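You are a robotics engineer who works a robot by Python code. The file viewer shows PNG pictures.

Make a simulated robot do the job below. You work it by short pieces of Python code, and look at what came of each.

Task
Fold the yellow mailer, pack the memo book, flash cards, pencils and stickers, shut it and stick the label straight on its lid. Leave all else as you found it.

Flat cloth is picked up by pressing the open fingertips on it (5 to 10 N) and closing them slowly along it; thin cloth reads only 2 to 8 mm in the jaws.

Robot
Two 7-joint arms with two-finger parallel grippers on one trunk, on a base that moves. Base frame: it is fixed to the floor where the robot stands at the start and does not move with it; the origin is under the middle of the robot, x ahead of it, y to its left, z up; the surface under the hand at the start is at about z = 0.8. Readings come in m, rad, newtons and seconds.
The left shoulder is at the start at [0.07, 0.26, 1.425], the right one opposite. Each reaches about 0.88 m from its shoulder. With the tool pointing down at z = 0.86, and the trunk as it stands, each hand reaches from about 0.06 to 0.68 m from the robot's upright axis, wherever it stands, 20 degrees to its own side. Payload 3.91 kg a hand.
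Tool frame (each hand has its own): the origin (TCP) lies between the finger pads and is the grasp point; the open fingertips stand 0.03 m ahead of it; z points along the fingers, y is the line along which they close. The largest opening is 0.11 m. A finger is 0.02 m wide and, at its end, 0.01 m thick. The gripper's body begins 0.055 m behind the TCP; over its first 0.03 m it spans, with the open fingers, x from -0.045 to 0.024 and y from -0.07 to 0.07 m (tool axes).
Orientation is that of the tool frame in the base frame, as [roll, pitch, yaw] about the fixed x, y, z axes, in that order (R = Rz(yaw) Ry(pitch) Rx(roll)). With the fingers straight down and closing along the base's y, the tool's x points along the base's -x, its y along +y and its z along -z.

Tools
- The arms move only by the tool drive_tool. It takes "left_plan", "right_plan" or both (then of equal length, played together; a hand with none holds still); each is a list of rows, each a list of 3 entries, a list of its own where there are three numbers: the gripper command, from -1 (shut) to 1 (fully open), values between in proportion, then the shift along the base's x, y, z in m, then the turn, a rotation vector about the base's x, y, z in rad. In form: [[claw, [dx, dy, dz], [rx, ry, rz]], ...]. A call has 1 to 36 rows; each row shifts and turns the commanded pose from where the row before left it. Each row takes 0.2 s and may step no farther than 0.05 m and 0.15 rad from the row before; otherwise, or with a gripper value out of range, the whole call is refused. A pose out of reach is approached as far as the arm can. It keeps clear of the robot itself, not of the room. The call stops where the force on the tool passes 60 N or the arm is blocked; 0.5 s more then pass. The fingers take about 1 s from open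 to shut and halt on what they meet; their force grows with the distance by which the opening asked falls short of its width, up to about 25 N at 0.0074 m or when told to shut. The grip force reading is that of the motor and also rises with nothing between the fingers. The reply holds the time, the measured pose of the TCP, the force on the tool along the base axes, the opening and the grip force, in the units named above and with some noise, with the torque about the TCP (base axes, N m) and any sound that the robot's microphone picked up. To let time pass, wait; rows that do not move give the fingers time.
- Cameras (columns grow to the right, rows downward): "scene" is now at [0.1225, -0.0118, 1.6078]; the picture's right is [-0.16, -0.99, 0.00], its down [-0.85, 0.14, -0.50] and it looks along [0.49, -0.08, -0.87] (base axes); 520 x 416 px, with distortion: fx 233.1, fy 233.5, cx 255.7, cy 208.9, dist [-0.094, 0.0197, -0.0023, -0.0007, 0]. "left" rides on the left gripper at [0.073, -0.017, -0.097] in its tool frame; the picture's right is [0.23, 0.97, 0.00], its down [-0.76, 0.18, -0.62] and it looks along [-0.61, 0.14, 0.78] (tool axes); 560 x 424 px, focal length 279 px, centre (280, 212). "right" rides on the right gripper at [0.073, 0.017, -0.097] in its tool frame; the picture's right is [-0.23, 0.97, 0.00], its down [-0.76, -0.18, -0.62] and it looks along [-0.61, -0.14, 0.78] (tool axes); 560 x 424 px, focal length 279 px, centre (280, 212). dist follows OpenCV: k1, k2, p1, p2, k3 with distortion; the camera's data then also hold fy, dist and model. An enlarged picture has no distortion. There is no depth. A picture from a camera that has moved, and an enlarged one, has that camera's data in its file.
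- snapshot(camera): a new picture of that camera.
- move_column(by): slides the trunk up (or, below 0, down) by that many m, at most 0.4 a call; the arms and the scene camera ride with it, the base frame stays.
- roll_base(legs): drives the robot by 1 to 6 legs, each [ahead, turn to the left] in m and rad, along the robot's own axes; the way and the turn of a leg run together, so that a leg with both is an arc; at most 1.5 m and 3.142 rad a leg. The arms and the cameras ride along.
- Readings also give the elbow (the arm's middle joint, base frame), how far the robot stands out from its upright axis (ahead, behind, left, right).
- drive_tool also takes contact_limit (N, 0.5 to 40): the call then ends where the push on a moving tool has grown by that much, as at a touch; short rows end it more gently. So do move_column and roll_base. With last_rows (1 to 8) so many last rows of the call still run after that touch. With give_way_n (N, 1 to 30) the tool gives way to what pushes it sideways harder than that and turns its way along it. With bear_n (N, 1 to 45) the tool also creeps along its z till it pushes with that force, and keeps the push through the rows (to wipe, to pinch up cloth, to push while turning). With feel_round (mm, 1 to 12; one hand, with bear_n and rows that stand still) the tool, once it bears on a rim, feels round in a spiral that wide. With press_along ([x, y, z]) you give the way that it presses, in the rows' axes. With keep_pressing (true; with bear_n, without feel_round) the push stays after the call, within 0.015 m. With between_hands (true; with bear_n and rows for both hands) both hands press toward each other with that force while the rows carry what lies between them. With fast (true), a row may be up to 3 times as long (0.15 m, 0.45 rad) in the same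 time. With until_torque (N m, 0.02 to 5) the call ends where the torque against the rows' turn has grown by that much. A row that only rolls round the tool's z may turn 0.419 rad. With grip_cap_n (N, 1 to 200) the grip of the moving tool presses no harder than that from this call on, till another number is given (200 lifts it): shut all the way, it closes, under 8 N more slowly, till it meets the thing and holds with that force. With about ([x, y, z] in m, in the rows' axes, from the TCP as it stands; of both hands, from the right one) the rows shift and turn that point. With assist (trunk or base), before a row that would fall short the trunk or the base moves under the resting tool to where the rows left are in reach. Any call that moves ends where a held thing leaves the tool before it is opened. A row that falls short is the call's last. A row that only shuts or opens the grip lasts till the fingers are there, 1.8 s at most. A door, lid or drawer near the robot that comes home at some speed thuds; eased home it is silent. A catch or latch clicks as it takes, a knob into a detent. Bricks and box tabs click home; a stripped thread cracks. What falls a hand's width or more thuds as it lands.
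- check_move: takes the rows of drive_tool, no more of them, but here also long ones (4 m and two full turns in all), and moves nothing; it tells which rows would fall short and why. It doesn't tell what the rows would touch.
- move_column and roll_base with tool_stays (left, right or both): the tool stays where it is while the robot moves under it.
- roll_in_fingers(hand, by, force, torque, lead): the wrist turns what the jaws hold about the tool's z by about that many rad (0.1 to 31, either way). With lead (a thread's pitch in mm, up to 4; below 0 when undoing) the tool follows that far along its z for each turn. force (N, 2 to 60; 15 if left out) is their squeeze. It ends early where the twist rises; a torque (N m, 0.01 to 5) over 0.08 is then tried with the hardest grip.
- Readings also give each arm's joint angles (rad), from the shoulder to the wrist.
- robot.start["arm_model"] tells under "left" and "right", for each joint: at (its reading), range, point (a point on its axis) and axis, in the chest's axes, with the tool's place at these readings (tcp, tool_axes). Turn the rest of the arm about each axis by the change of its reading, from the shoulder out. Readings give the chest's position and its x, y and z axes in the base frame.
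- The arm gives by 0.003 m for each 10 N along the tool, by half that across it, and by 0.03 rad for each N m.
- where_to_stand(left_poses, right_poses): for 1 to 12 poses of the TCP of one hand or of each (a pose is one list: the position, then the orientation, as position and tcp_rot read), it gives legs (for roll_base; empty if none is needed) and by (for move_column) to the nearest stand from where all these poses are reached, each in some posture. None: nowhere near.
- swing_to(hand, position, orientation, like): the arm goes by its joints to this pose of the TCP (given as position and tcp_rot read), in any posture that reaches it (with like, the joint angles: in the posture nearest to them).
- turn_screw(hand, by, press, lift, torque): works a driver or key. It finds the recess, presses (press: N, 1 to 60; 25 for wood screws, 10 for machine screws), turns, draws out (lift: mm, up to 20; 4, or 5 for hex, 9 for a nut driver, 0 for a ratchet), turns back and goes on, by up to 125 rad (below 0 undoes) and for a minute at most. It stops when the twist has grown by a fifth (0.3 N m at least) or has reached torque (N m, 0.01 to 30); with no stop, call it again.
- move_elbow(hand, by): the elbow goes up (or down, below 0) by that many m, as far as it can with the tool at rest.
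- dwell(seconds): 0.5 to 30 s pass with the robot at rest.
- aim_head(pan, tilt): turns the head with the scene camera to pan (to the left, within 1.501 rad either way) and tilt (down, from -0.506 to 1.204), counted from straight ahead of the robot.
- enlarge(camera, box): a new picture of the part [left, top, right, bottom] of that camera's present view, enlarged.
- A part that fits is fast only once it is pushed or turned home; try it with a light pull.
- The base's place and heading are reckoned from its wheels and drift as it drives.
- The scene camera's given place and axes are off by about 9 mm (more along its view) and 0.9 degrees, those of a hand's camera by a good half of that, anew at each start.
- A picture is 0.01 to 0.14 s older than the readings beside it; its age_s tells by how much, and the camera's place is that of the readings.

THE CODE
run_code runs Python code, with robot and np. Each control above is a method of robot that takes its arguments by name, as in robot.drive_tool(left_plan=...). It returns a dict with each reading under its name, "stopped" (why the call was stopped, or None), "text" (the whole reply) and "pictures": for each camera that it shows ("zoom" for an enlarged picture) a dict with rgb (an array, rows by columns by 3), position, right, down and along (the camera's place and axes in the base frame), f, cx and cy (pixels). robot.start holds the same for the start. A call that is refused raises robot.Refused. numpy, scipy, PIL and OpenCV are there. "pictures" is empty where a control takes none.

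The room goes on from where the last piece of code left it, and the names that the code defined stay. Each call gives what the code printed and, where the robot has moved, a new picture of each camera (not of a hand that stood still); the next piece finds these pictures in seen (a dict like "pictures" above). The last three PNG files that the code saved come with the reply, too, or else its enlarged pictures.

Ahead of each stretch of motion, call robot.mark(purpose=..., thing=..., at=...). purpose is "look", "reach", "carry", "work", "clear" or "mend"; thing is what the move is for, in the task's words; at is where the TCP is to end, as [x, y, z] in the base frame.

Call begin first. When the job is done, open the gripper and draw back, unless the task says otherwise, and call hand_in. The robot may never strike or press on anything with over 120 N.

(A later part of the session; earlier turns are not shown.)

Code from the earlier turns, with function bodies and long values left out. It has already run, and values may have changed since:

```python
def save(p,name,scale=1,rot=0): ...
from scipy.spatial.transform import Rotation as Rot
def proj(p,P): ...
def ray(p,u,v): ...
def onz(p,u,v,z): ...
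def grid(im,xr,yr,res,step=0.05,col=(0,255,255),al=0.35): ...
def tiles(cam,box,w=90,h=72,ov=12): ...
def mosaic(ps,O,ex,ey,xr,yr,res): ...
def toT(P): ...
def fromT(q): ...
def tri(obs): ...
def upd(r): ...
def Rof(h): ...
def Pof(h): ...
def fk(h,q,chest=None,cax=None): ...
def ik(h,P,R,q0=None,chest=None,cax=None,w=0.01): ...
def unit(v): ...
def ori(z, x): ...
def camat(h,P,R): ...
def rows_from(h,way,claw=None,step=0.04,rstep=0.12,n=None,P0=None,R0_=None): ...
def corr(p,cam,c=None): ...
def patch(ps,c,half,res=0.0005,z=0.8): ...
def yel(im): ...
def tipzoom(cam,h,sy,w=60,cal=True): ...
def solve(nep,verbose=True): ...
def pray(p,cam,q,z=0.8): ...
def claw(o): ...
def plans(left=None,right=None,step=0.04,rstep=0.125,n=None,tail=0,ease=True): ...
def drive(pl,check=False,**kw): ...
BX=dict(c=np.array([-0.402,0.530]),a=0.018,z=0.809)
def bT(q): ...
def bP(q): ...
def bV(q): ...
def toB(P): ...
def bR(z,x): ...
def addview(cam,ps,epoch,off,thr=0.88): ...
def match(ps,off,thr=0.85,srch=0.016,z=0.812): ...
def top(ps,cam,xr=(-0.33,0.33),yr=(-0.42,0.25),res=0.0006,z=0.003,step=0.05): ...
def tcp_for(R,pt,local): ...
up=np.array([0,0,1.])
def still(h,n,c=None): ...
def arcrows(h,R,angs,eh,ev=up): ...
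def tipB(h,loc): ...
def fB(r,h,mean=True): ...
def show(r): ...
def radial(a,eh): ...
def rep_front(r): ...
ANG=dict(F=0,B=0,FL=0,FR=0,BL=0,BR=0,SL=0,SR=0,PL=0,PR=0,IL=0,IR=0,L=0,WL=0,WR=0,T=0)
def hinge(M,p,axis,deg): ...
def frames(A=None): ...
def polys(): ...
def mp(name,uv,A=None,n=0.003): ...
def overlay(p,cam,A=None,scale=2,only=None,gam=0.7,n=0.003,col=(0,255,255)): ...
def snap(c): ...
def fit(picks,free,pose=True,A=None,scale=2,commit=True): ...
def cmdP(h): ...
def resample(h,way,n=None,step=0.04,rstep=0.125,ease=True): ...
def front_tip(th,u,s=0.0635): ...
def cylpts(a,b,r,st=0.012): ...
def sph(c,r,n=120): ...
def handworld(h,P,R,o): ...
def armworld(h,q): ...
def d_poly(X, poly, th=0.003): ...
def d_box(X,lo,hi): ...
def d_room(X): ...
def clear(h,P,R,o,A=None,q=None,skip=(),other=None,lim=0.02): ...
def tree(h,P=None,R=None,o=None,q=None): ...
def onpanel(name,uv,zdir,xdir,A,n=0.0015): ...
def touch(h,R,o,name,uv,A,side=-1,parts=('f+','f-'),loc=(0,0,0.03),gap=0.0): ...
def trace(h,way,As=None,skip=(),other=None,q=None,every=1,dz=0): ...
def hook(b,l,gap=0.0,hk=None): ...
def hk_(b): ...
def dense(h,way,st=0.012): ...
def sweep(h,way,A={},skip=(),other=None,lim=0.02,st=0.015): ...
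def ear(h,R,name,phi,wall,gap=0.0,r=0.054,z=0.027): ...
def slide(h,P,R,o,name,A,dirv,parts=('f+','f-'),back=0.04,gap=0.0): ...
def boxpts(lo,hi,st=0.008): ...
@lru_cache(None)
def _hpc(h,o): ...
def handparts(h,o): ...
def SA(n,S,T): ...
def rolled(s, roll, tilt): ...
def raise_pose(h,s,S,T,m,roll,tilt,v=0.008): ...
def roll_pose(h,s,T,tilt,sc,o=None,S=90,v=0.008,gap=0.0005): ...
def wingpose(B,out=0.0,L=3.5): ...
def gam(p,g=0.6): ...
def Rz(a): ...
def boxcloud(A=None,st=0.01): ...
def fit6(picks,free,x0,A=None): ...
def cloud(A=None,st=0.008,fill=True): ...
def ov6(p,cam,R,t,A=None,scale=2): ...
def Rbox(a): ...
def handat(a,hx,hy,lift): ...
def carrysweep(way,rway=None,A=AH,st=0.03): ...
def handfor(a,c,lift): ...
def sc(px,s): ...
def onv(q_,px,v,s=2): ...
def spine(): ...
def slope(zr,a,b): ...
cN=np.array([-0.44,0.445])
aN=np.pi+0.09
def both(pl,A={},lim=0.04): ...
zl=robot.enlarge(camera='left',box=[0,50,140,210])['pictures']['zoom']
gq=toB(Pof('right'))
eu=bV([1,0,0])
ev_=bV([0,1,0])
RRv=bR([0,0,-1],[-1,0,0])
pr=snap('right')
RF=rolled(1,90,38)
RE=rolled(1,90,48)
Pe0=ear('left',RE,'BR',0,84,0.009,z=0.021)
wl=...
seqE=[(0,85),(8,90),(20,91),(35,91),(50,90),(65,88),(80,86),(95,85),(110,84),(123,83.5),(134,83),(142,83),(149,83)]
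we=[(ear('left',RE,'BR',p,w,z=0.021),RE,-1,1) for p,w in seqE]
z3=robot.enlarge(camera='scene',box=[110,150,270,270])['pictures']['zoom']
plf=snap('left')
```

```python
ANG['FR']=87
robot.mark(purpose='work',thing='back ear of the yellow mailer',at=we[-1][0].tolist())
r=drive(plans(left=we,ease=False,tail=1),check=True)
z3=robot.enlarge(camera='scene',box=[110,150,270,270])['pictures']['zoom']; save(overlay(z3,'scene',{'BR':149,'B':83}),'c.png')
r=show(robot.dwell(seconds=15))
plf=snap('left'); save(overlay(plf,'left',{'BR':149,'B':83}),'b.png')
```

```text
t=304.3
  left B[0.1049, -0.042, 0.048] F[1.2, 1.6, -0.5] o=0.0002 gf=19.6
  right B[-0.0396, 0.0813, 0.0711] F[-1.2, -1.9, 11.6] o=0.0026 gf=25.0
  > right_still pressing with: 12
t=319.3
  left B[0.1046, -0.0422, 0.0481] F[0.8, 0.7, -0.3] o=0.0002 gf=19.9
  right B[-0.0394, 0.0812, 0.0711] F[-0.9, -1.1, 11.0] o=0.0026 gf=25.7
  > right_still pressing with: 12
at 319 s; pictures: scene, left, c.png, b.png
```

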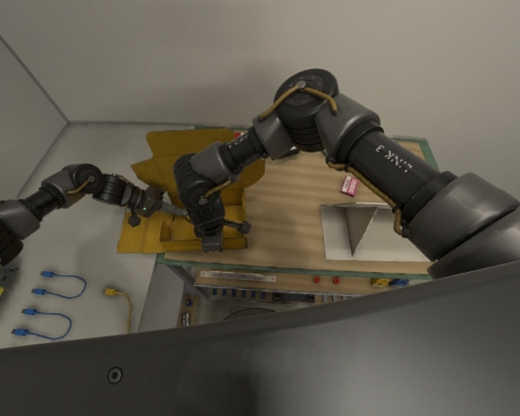

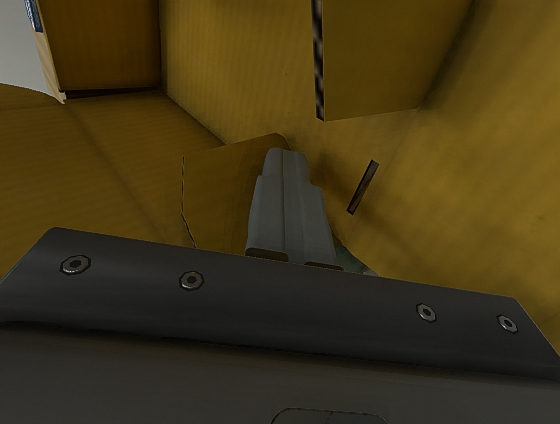

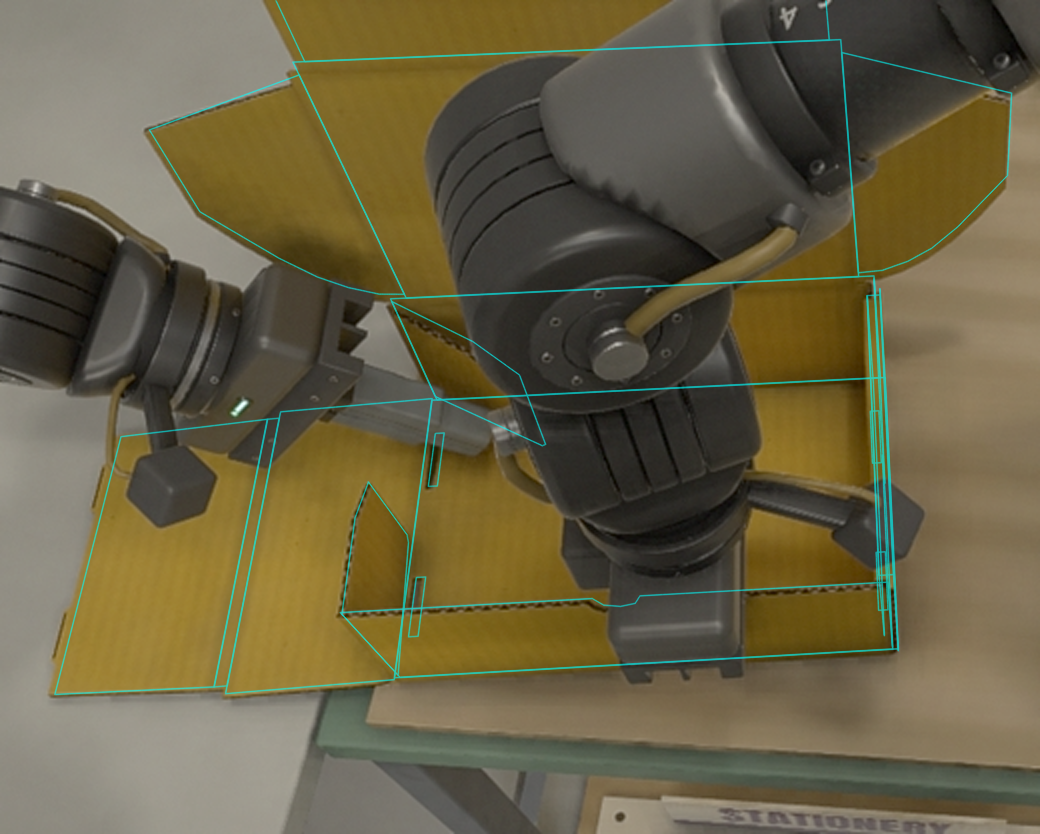

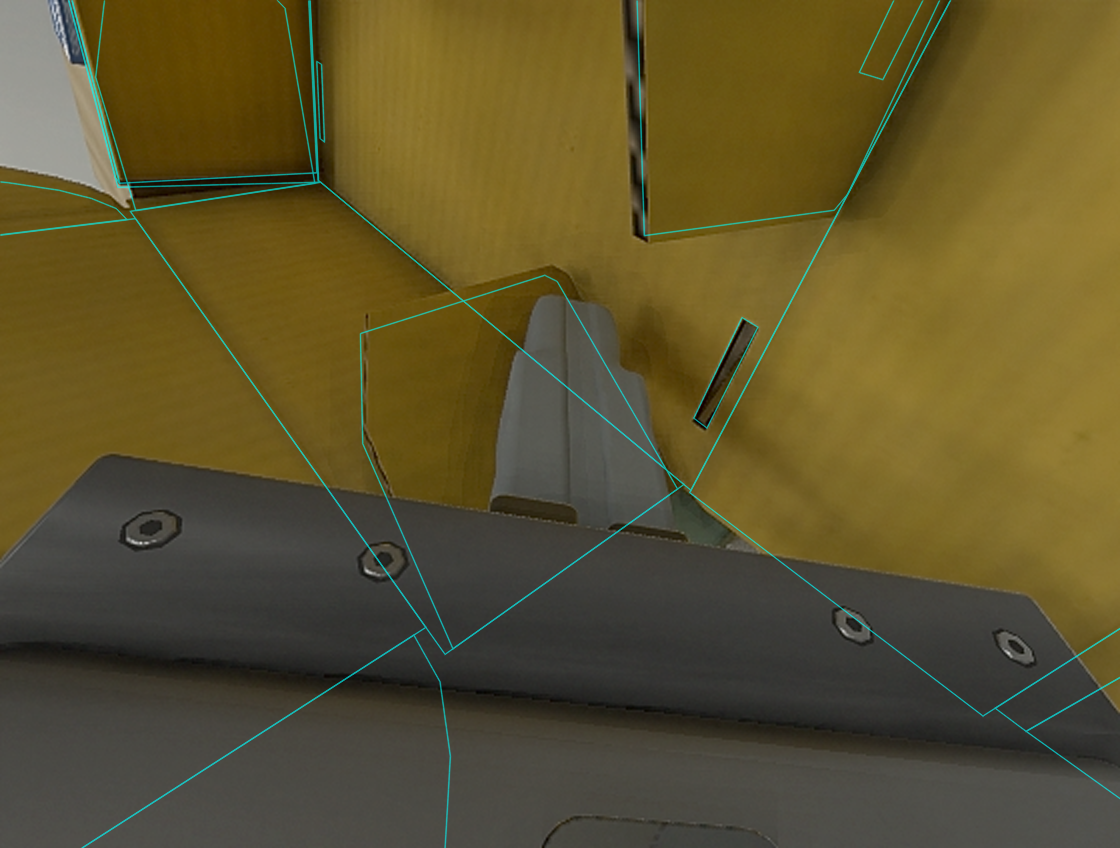

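```python
ps=snap('scene'); print([toT(onz(corr(ps,'scene'),a,b,0.8))[:2].round(2).tolist() for a,b in [(48,273),(85,282),(110,292)]])
ANG['BR']=88
def tipat(R,q): return tcp_for(R,bP(q),[0,0,0.03])
VS=0.008
wl=[(ear('left',RE,'BR',p,w,g,z=0.021),RE,-1,1) for p,w,g in [(136,83,0),(120,83,0),(103,84,0),(86,84,0.003)]]
wl+=[(tipat(RE,[0.19,-0.015,0.045]),RE,-1),(tipat(RE,[0.30,VS,0.055]),RE,-1),(tipat(RE,[0.325,VS,0.035]),RE,-1),(tipat(RE,[0.322,VS,0.003]),RE,-1,1.5)]
th=np.radians(5.5); Rt=Rot.from_rotvec(-th*ev_).as_matrix(); piv=bP([-0.1245,0,0]); print((Rt@eu)[2])
PGh=Pof('right').copy(); RGh=Rof('right').copy()
wr=[(cmdP('right'),RGh,-1,9),(piv+Rt@(PGh-piv),Rt@RGh,-1,3)]
sweep('left',wl,skip=('BR',))
robot.mark(purpose='reach',thing='second side wall of the yellow mailer',at=wl[-1][0].tolist())
r=drive(plans(left=wl,right=wr),check=True)
plf=snap('left'); save(overlay(plf,'left',{'SR':0},only=('IR',)),'b.png')
z3=robot.enlarge(camera='scene',box=[80,170,240,290])['pictures']['zoom']; save(gam(z3,0.7),'c.png',2)
```

```text
[[-0.94, 0.27], [-0.8, 0.25], [-0.71, 0.22]]
0.09584575252022397
left ik 0.000 q [ 1.1   0.75 -1.88  0.64 -0.98  1.09  1.46] [(0, 'f+', 'side', 'seg7'), (6, 'f-', 'side', 'seg7'), (10, 'body', 'WR', 'seg0'), (14, 'body', 'side', 'seg7')]
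t=322.3
  left B[0.3476, 0.0058, 0.0243] F[0.2, -0.1, -0.2] o=0.0002 gf=19.7
  right B[-0.0472, 0.079, 0.0804] F[0.2, 1.0, -1.0] o=0.0026 gf=25.0
at 322 s; pictures: scene, right, left, b.png, c.png
```

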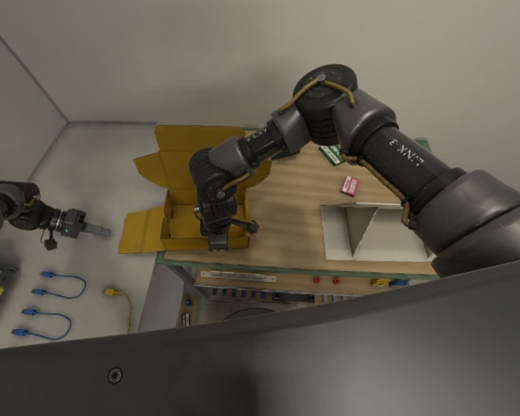

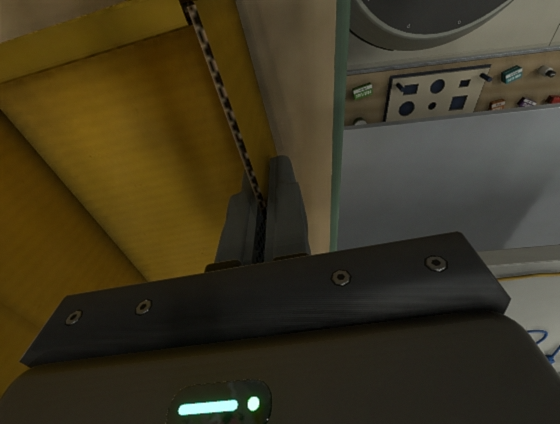

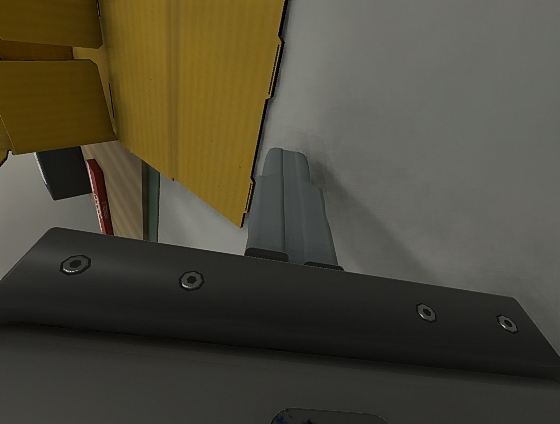

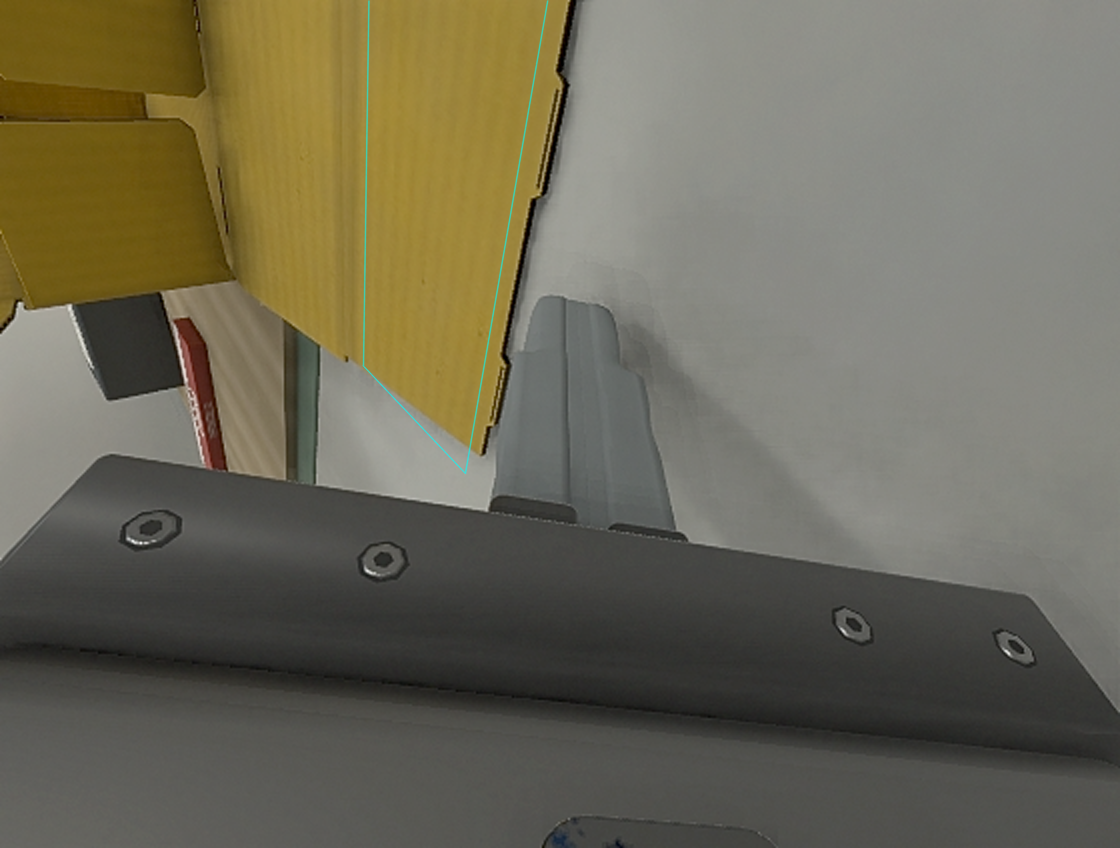

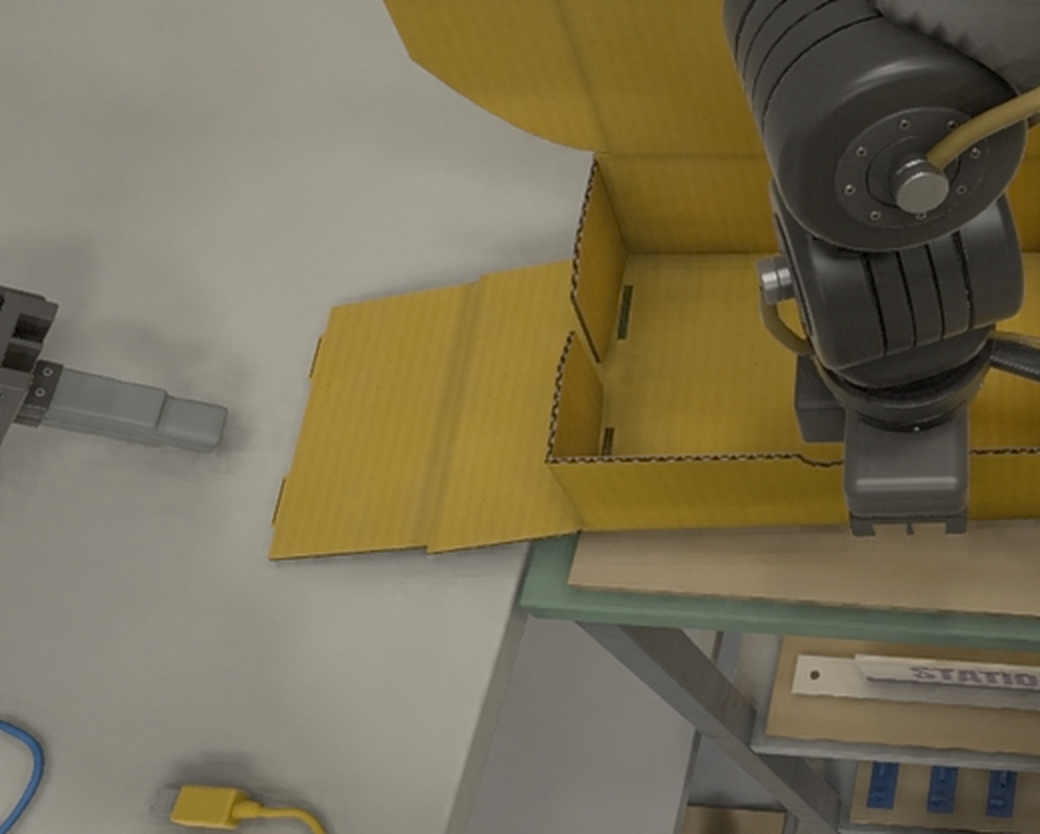

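```python
def T2(p1,c1,a,p2,c2,b,s1=2,s2=2):
    q1,q2=corr(p1,c1),corr(p2,c2); d1=ray(q1,(a[0]+.5)/s1-.5,(a[1]+.5)/s1-.5); d2=ray(q2,(b[0]+.5)/s2-.5,(b[1]+.5)/s2-.5)
    t=np.linalg.lstsq(np.c_[d1,-d2],q2['position']-q1['position'],rcond=None)[0]; A=q1['position']+t[0]*d1; B=q2['position']+t[1]*d2
    return (A+B)/2,np.linalg.norm(A-B)
for a,b in [((482,454),(331,307)),((346,360),(481,277)),((541,197),(286,478))]:
    X,e=T2(plf,'left',a,z3,'scene',b); print(toB(X).round(4),round(e,4))
print(tipB('left',[0,0,0.03]),tipB('left',[0,0.01,0.03]),tipB('left',[0,-0.01,0.03]))
```

```text
[ 0.29  -0.07  -0.006] 0.0002
[ 0.204 -0.077  0.006] 0.0007
[ 0.292  0.03  -0.008] 0.0022
[0.325 0.006 0.004] [ 0.332  0.006 -0.003] [0.319 0.006 0.012]
at 322 s; pictures: none, as the robot has not moved
```

```python
def tilted(deg):
    Rt=Rot.from_rotvec(-np.radians(deg)*ev_).as_matrix(); return (piv+Rt@(PGh-piv),Rt@RGh,-1,2)
robot.mark(purpose='mend',thing='second side wall of the yellow mailer',at=tilted(14)[0].tolist())
r=drive(plans(right=[tilted(10),tilted(14)],ease=False),check=True)
plf=snap('left'); save(gam(plf,0.7),'b.png',2)
z3=robot.enlarge(camera='scene',box=[80,170,240,290])['pictures']['zoom']; save(gam(z3,0.7),'c.png',2)
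```

```text
t=323.6
  left B[0.3478, 0.0062, 0.024] F[-0.5, 0.2, -0.4] o=0.0002 gf=19.1
  right B[-0.0593, 0.0815, 0.089] F[-0.5, 0.6, 2.2] o=0.0026 gf=25.3
at 324 s; pictures: scene, right, b.png, c.png
```

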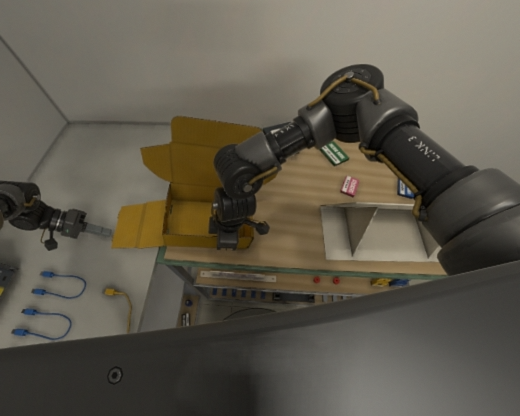

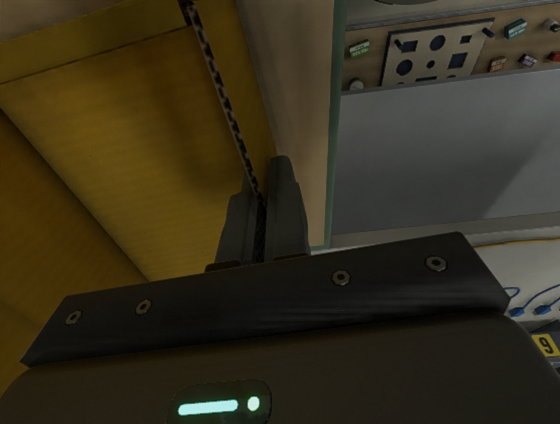

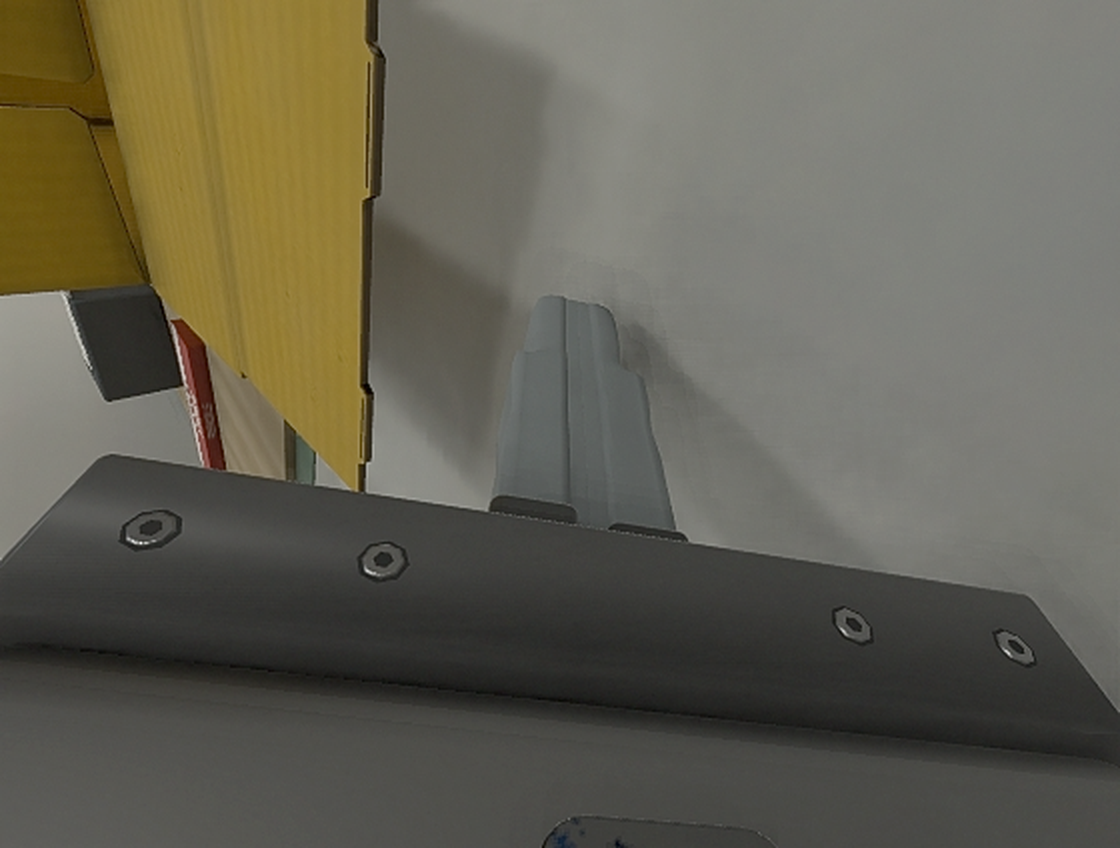

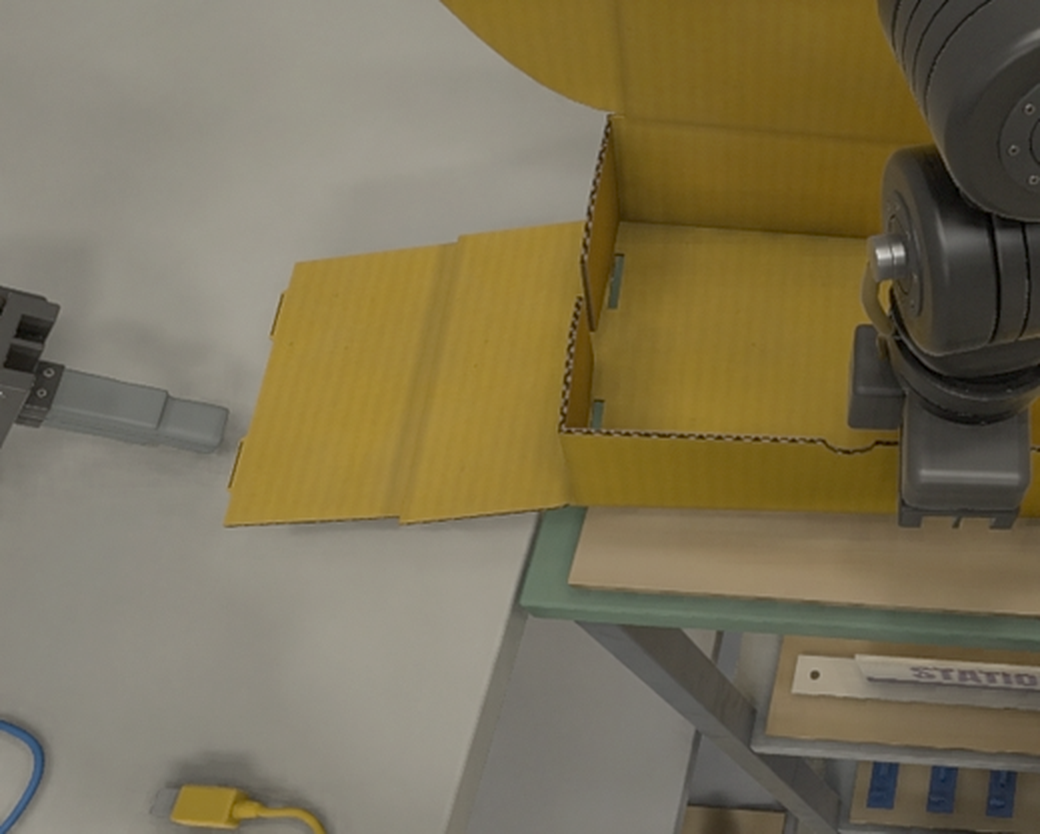

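```python
def under(S,T,tilt,m=0.02,v=VS):
    R=rolled(1,90,tilt); c=mp('IR',(0.2938,v),SA('R',S,T),0)[0]; g=np.radians(max(S+T,90-tilt))
    sg=np.sign((-eu)@R[:,1]+up@R[:,1])
    return tcp_for(R,bP(c-m*np.array([np.cos(g),0,np.sin(g)])),[0,sg*0.01,0.03]),R,-1,1
w0=under(5,9,48,0.022); print(toB(w0[0]+w0[1]@[0,0,0.03]))
robot.mark(purpose='work',thing='second side wall of the yellow mailer',at=bP([0.12,VS,0.06]).tolist())
r=drive(plans(left=[(w0[0],w0[1],-1,3)]),check=True)
r=drive(plans(right=[tilted(7),tilted(0)],ease=False))
r=drive({'right_plan':still('right',4,-1)},bear_n=13,keep_pressing=True)
A=SA('R',5,9)
plf=snap('left'); save(overlay(plf,'left',A),'b.png')
z3=robot.enlarge(camera='scene',box=[80,170,240,290])['pictures']['zoom']; save(overlay(z3,'scene',A),'c.png')
```

```text
[0.282 0.008 0.006]
t=324.8
  left B[0.3023, 0.0098, 0.0246] F[0.0, -0.1, 0.1] o=0.0002 gf=19.5
  right B[-0.0594, 0.0815, 0.089] F[-0.6, 0.7, 2.2] o=0.0026 gf=25.7
t=326.2
  left B[0.302, 0.0099, 0.025] F[0.7, 0.3, -0.8] o=0.0002 gf=20.5
  right B[-0.0392, 0.0825, 0.0724] F[-2.9, 0.3, 5.4] o=0.0029 gf=24.8
t=327.1
  left B[0.3037, 0.0094, 0.0256] F[1.3, -0.3, -0.2] o=0.0002 gf=19.5
  right B[-0.0393, 0.0826, 0.0724] F[-2.5, -0.2, 10.8] o=0.0027 gf=24.9
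  > right_still pressing with: 13
at 327 s; pictures: scene, right, left, b.png, c.png
```

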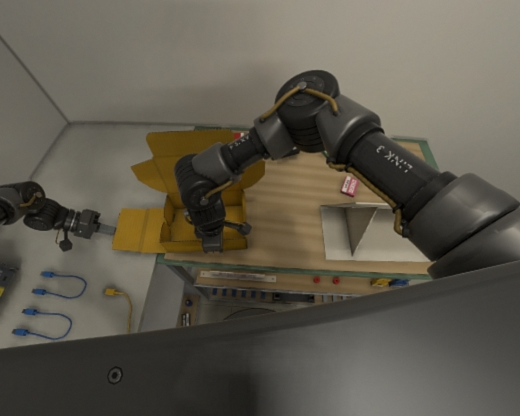

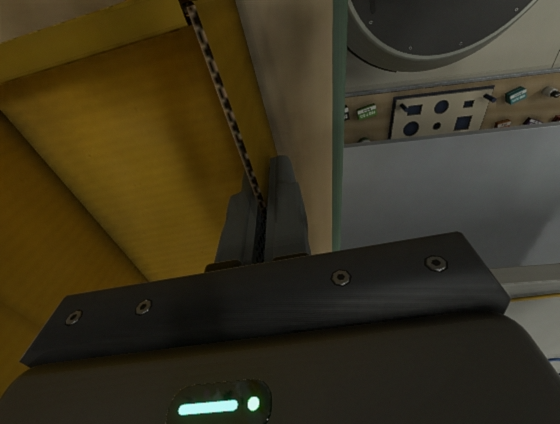

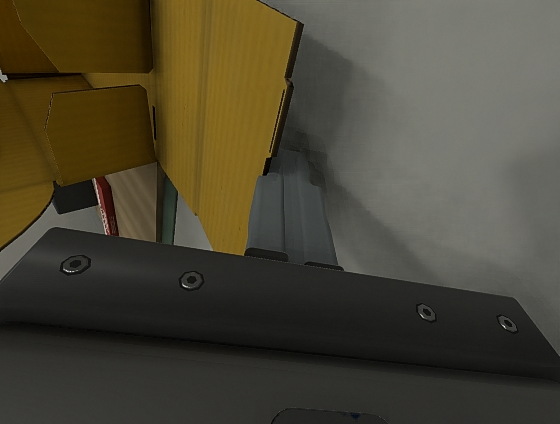

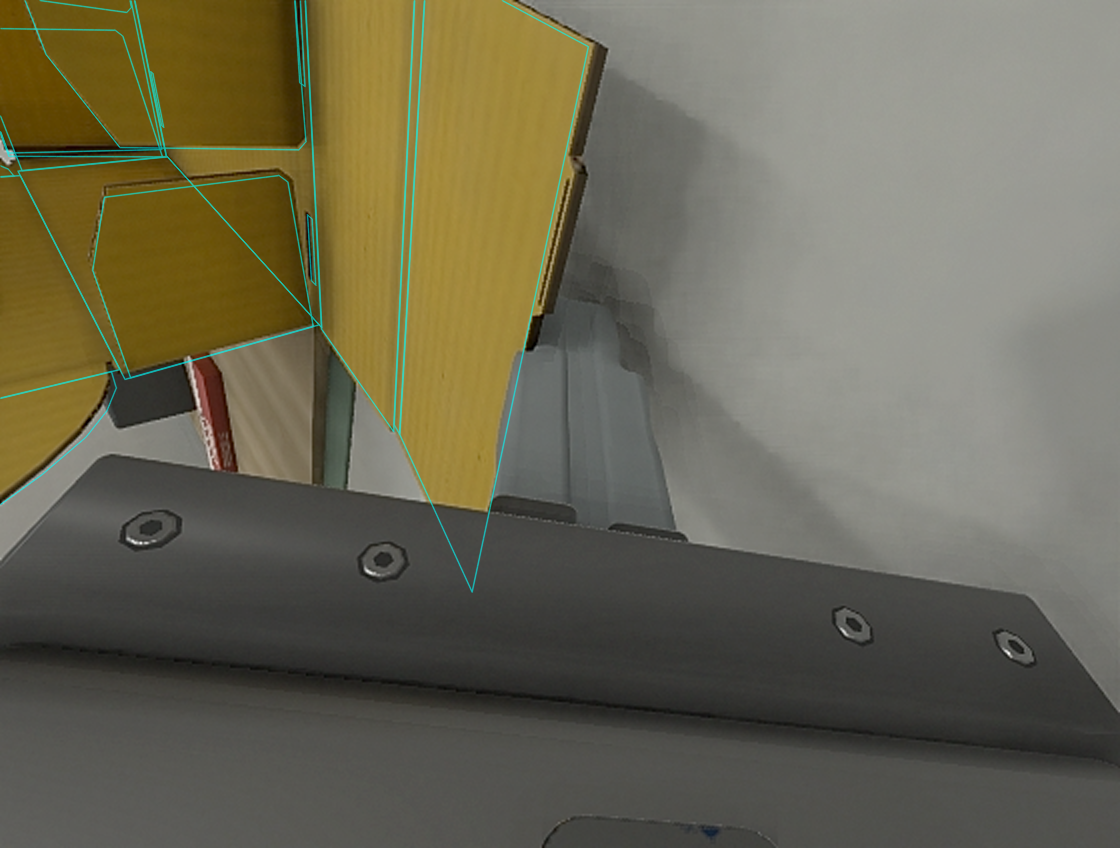

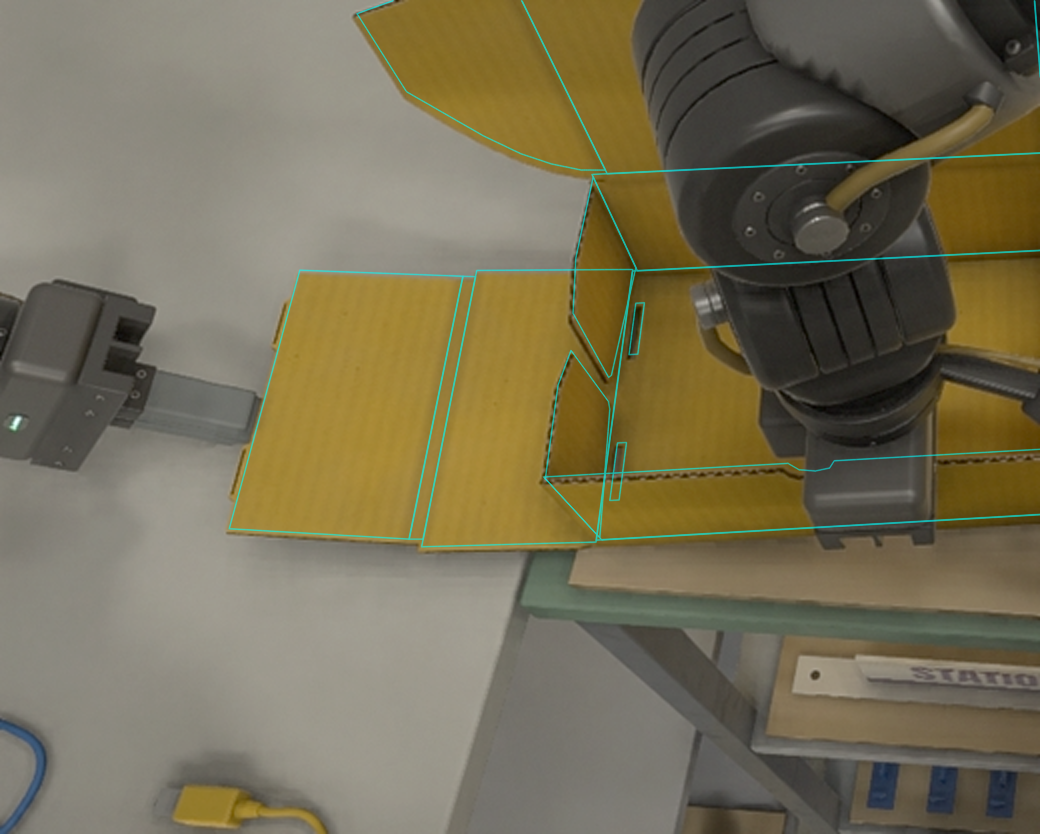

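```python
BX['c']=bT([0.001,0.0015,0])[:2]; ANG.update(B=84.5,SR=0)
seqA=[(11,12,47),(19,14,43),(28,14,37),(37,14,31),(46,14,25),(55,14,19),(64,14,13),(72,14,8),(80,14,4),(85,14,2),(88,15,1)]
wa=[under(*x) for x in seqA]
trace('left',wa,[SA('R',x[0],x[1]) for x in seqA],skip=('IR',),other=tree('right'),every=2)
seqC=[(24,3,.063,0.008,91),(34,8,.062,0.026,92),(44,13,.061,0.044,92),(54,18,.06,0.060,92),(63,22,.06,0.071,92),(72,25,.06,0.077,91.5),(81,25,.06,None,91),(90,25,.06,None,90.5),(97,24,.06,None,90.5)]
wc=[roll_pose('left',1,T,t,sc_,o,S) for T,t,sc_,o,S in seqC]
trace('left',wc,[SA('R',x[4],x[0]) for x in seqC],skip=('IR','SR','PR'),other=tree('right'),every=2)
print(toB(wa[-1][0]),toB(wc[0][0]))
r=drive(plans(left=wa,ease=False,tail=1),check=True)
A=SA('R',88,15)
plf=snap('left'); save(overlay(plf,'left',A),'b.png')
z3=robot.enlarge(camera='scene',box=[100,150,260,270])['pictures']['zoom']; save(overlay(z3,'scene',A),'c.png')
```

```text
0 [ 1.02  0.87 -1.48  0.96 -1.14  0.73  1.52] err 0.000 elb [-0.84  0.2   1.17] []
2 [ 1.07  0.99 -1.36  1.37 -1.15  0.41  1.82] err 0.000 elb [-0.86  0.17  1.2 ] []
4 [ 1.17  0.98 -1.34  1.66 -1.25  0.15  2.11] err 0.000 elb [-0.86  0.18  1.22] []
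6 [ 1.29  0.85 -1.38  1.84 -1.42 -0.04  2.44] err 0.000 elb [-0.84  0.23  1.24] []
8 [ 1.47  0.68 -1.61  1.91 -1.44 -0.08  2.71] err 0.000 elb [-0.8   0.29  1.28] []
10 [ 1.52  0.58 -1.68  1.92 -1.44 -0.08  2.82] err 0.000 elb [-0.77  0.31  1.29] []
0 [ 1.49  0.58 -1.64  1.92 -1.44 -0.09  2.82] err 0.000 elb [-0.77  0.31  1.28] []
2 [ 1.39  0.69 -1.6   1.89 -1.28 -0.07  2.66] err 0.000 elb [-0.8   0.28  1.25] []
4 [ 1.29  0.76 -1.58  1.83 -1.12 -0.02  2.49] err 0.000 elb [-0.82  0.25  1.23] []
6 [ 1.24  0.76 -1.57  1.8  -1.05 -0.01  2.44] err 0.000 elb [-0.82  0.25  1.21] [(0, 'f+', 'FR'), (9, 'f+', 'BR')]
8 [ 1.22  0.74 -1.59  1.77 -1.04 -0.04  2.43] err 0.000 elb [-0.81  0.25  1.21] [(0, 'f+', 'FR'), (7, 'f+', 'BR')]
[0.125 0.008 0.182] [0.112 0.008 0.181]
t=330.5
  left B[0.1247, 0.0075, 0.1819] F[0.3, 0.5, 2.0] o=0.0002 gf=19.7
  right B[-0.0403, 0.0812, 0.0723] F[-1.4, -0.7, 13.6] o=0.0027 gf=25.2
  > right_still pressing with: 13
at 331 s; pictures: scene, left, b.png, c.png
```

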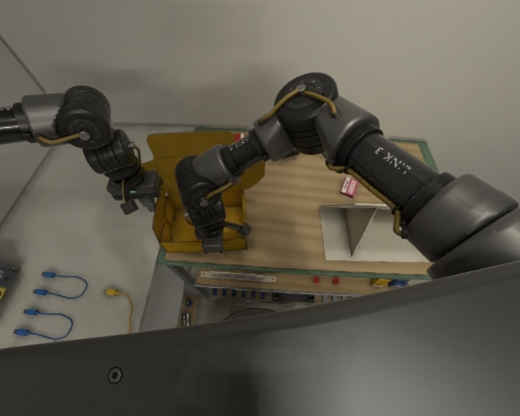

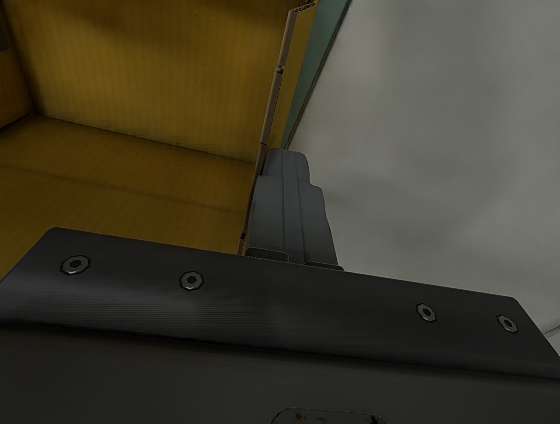

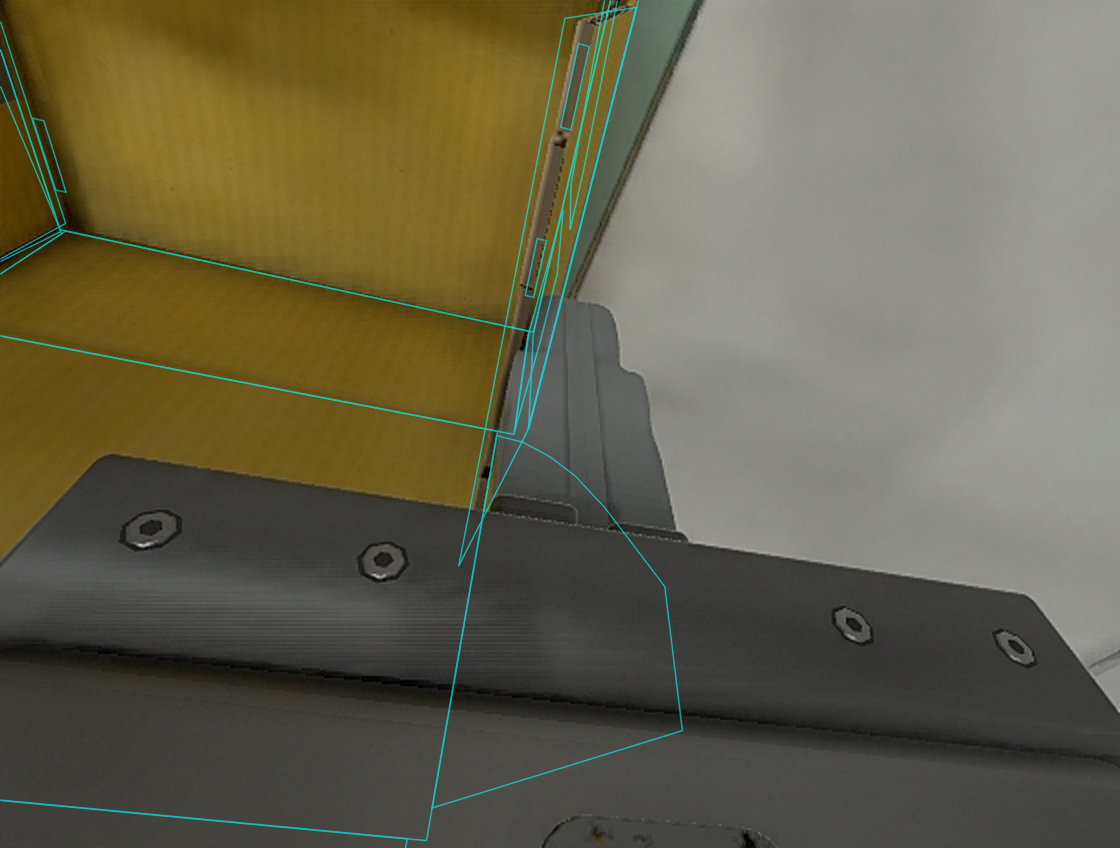

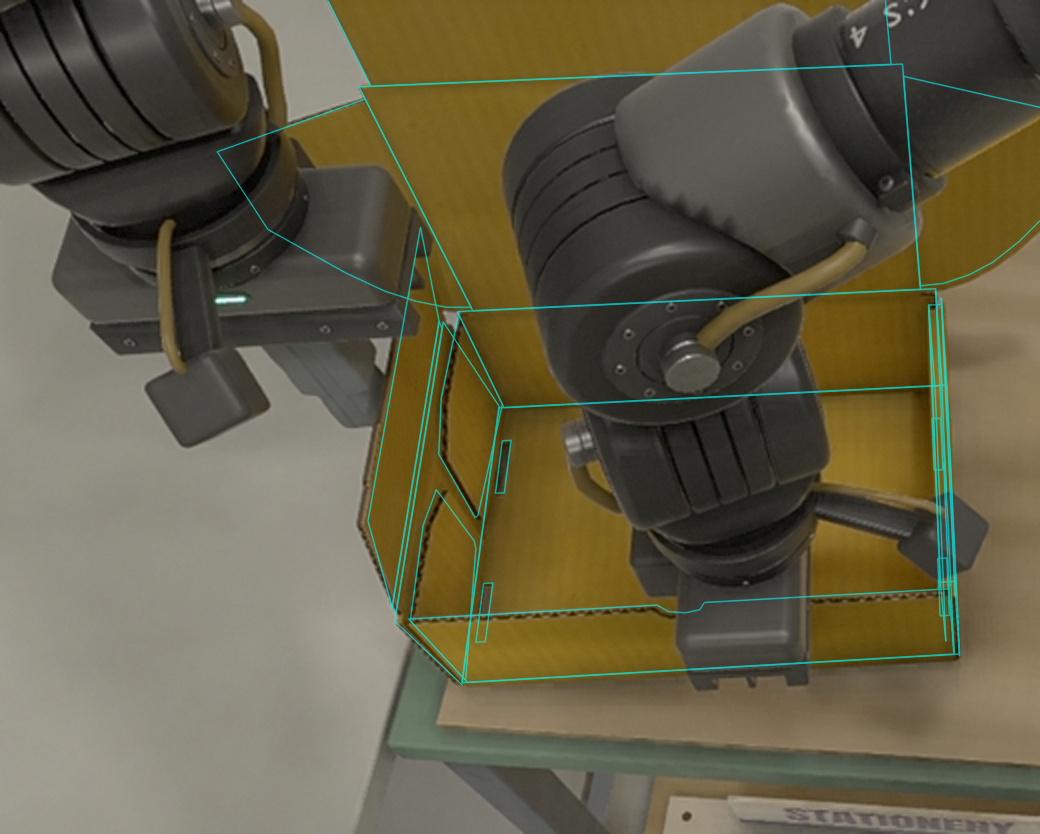

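```python
ANG.update(FR=90,BR=90)
wc2=[(w[0],w[1],w[2],2) for w in wc]
r=drive(plans(left=wc2,ease=False,tail=1),check=True)
A=SA('R',90.5,97)
plf=snap('left'); save(overlay(plf,'left',A),'b.png')
z3=robot.enlarge(camera='scene',box=[100,150,260,270])['pictures']['zoom']; save(overlay(z3,'scene',A),'c.png')
```

```text
t=334.4
  left B[0.1042, 0.0073, 0.0999] F[0.5, -0.1, 1.6] o=0.0719 gf=0.2
  right B[-0.0402, 0.0814, 0.0723] F[-1.0, -0.2, 13.6] o=0.0027 gf=24.9
  > right_still pressing with: 13
at 334 s; pictures: scene, left, b.png, c.png
```

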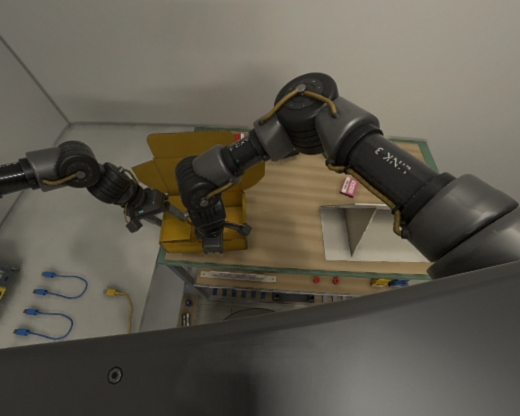

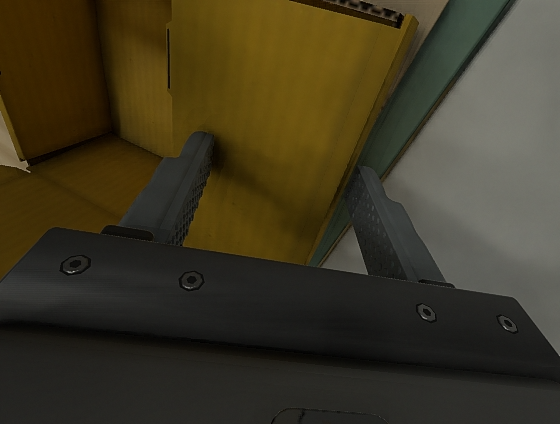

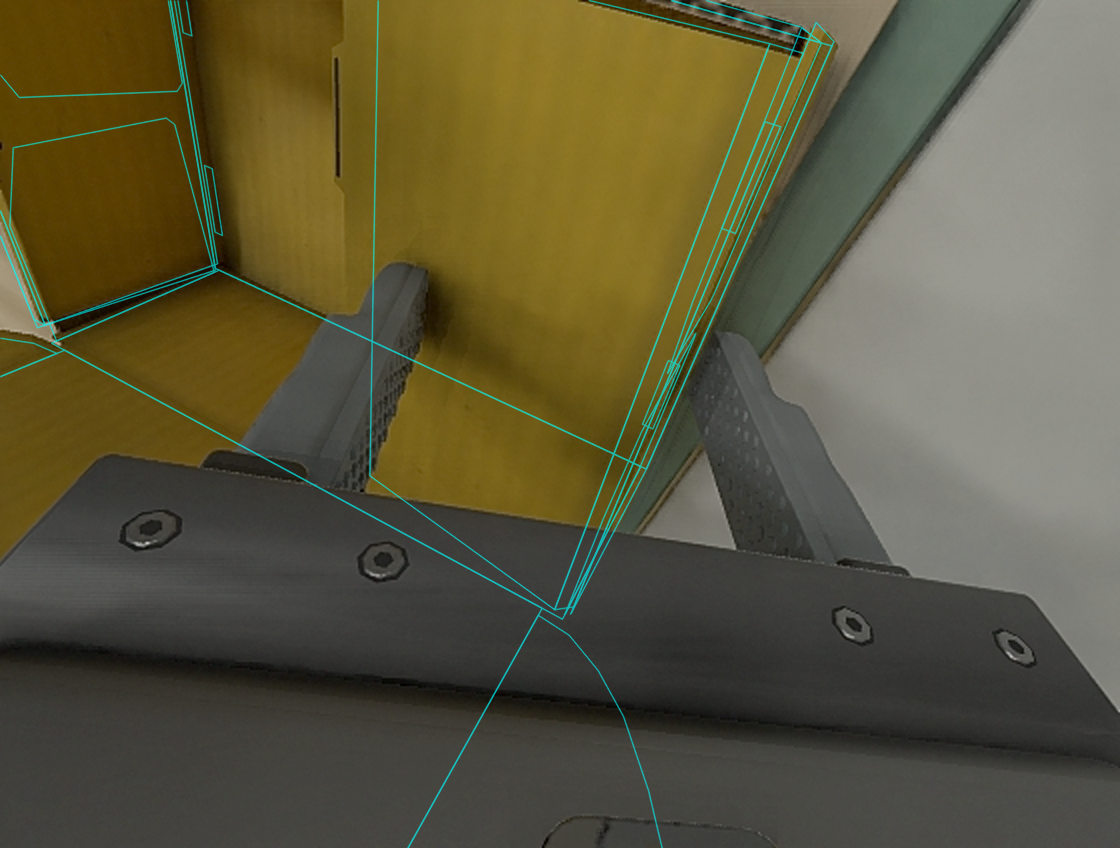

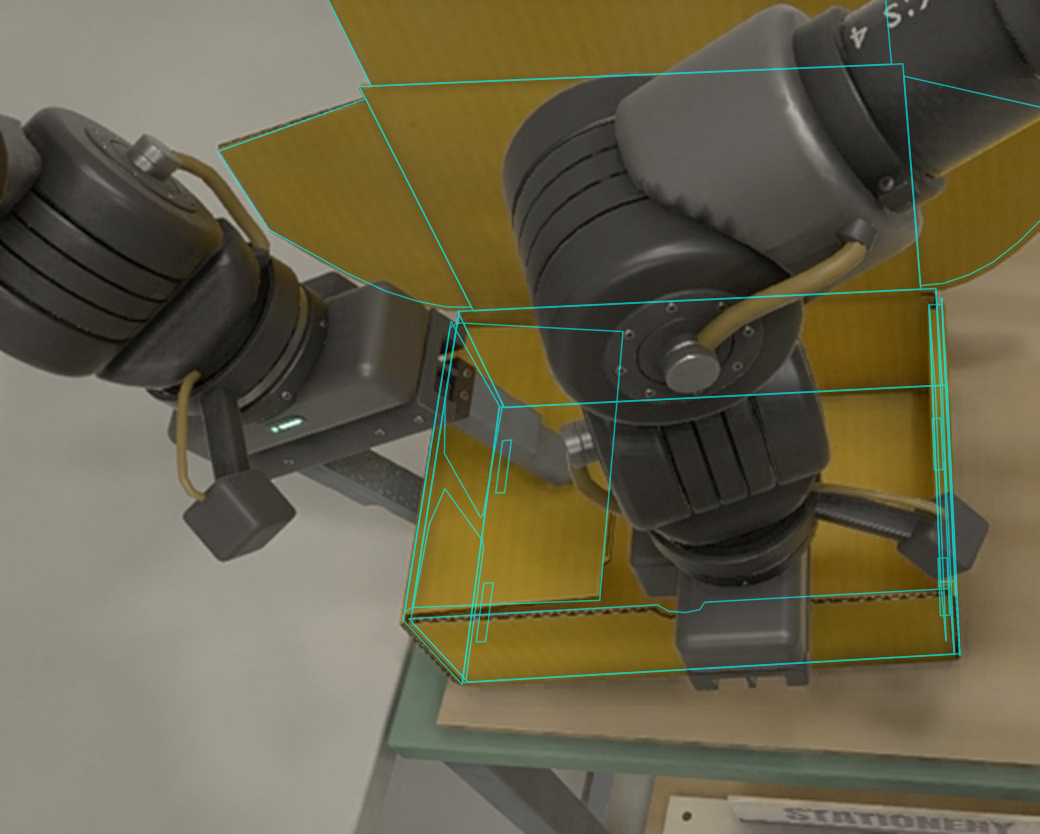

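```python
def SA(n,S,T):
    P=float(np.interp(T,[0,97,125,180],[0,82,100,90])); return {'S'+n:S,'P'+n:P,'I'+n:T-P}
wd=[roll_pose('left',1,T,t,.06,None,90.5) for T,t in [(106,23),(114,21),(122,19),(130,16),(138,13),(146,10),(153,7),(160,4.5),(167,2.5)]]
print([(toB(w[0]).round(3).tolist(),round((w[2]+1)*0.055,4)) for w in wd])
r=drive(plans(left=[(w[0],w[1],w[2],1.5) for w in wd],ease=False,tail=2),check=True,contact_limit=12)
A=SA('R',90.5,167)
plf=snap('left'); save(overlay(plf,'left',A),'b.png')
z3=robot.enlarge(camera='scene',box=[140,190,220,254])['pictures']['zoom']; save(gam(z3,0.6),'c.png',2)
```

```text
[([0.104, 0.008, 0.086], 0.0741), ([0.104, 0.008, 0.079], 0.071), ([0.105, 0.008, 0.074], 0.0662), ([0.106, 0.008, 0.069], 0.0603), ([0.107, 0.008, 0.066], 0.0538), ([0.109, 0.008, 0.063], 0.0468), ([0.11, 0.008, 0.061], 0.0402), ([0.112, 0.008, 0.059], 0.0335), ([0.115, 0.008, 0.058], 0.0265)]
t=338.1
  left B[0.1135, 0.0084, 0.0595] F[-4.9, 0.5, 3.6] o=0.0268 gf=2.4
  right B[-0.0401, 0.0814, 0.0722] F[0.2, -1.0, 12.6] o=0.0027 gf=25.3
  > right_still pressing with: 13
at 338 s; pictures: scene, left, b.png, c.png
```

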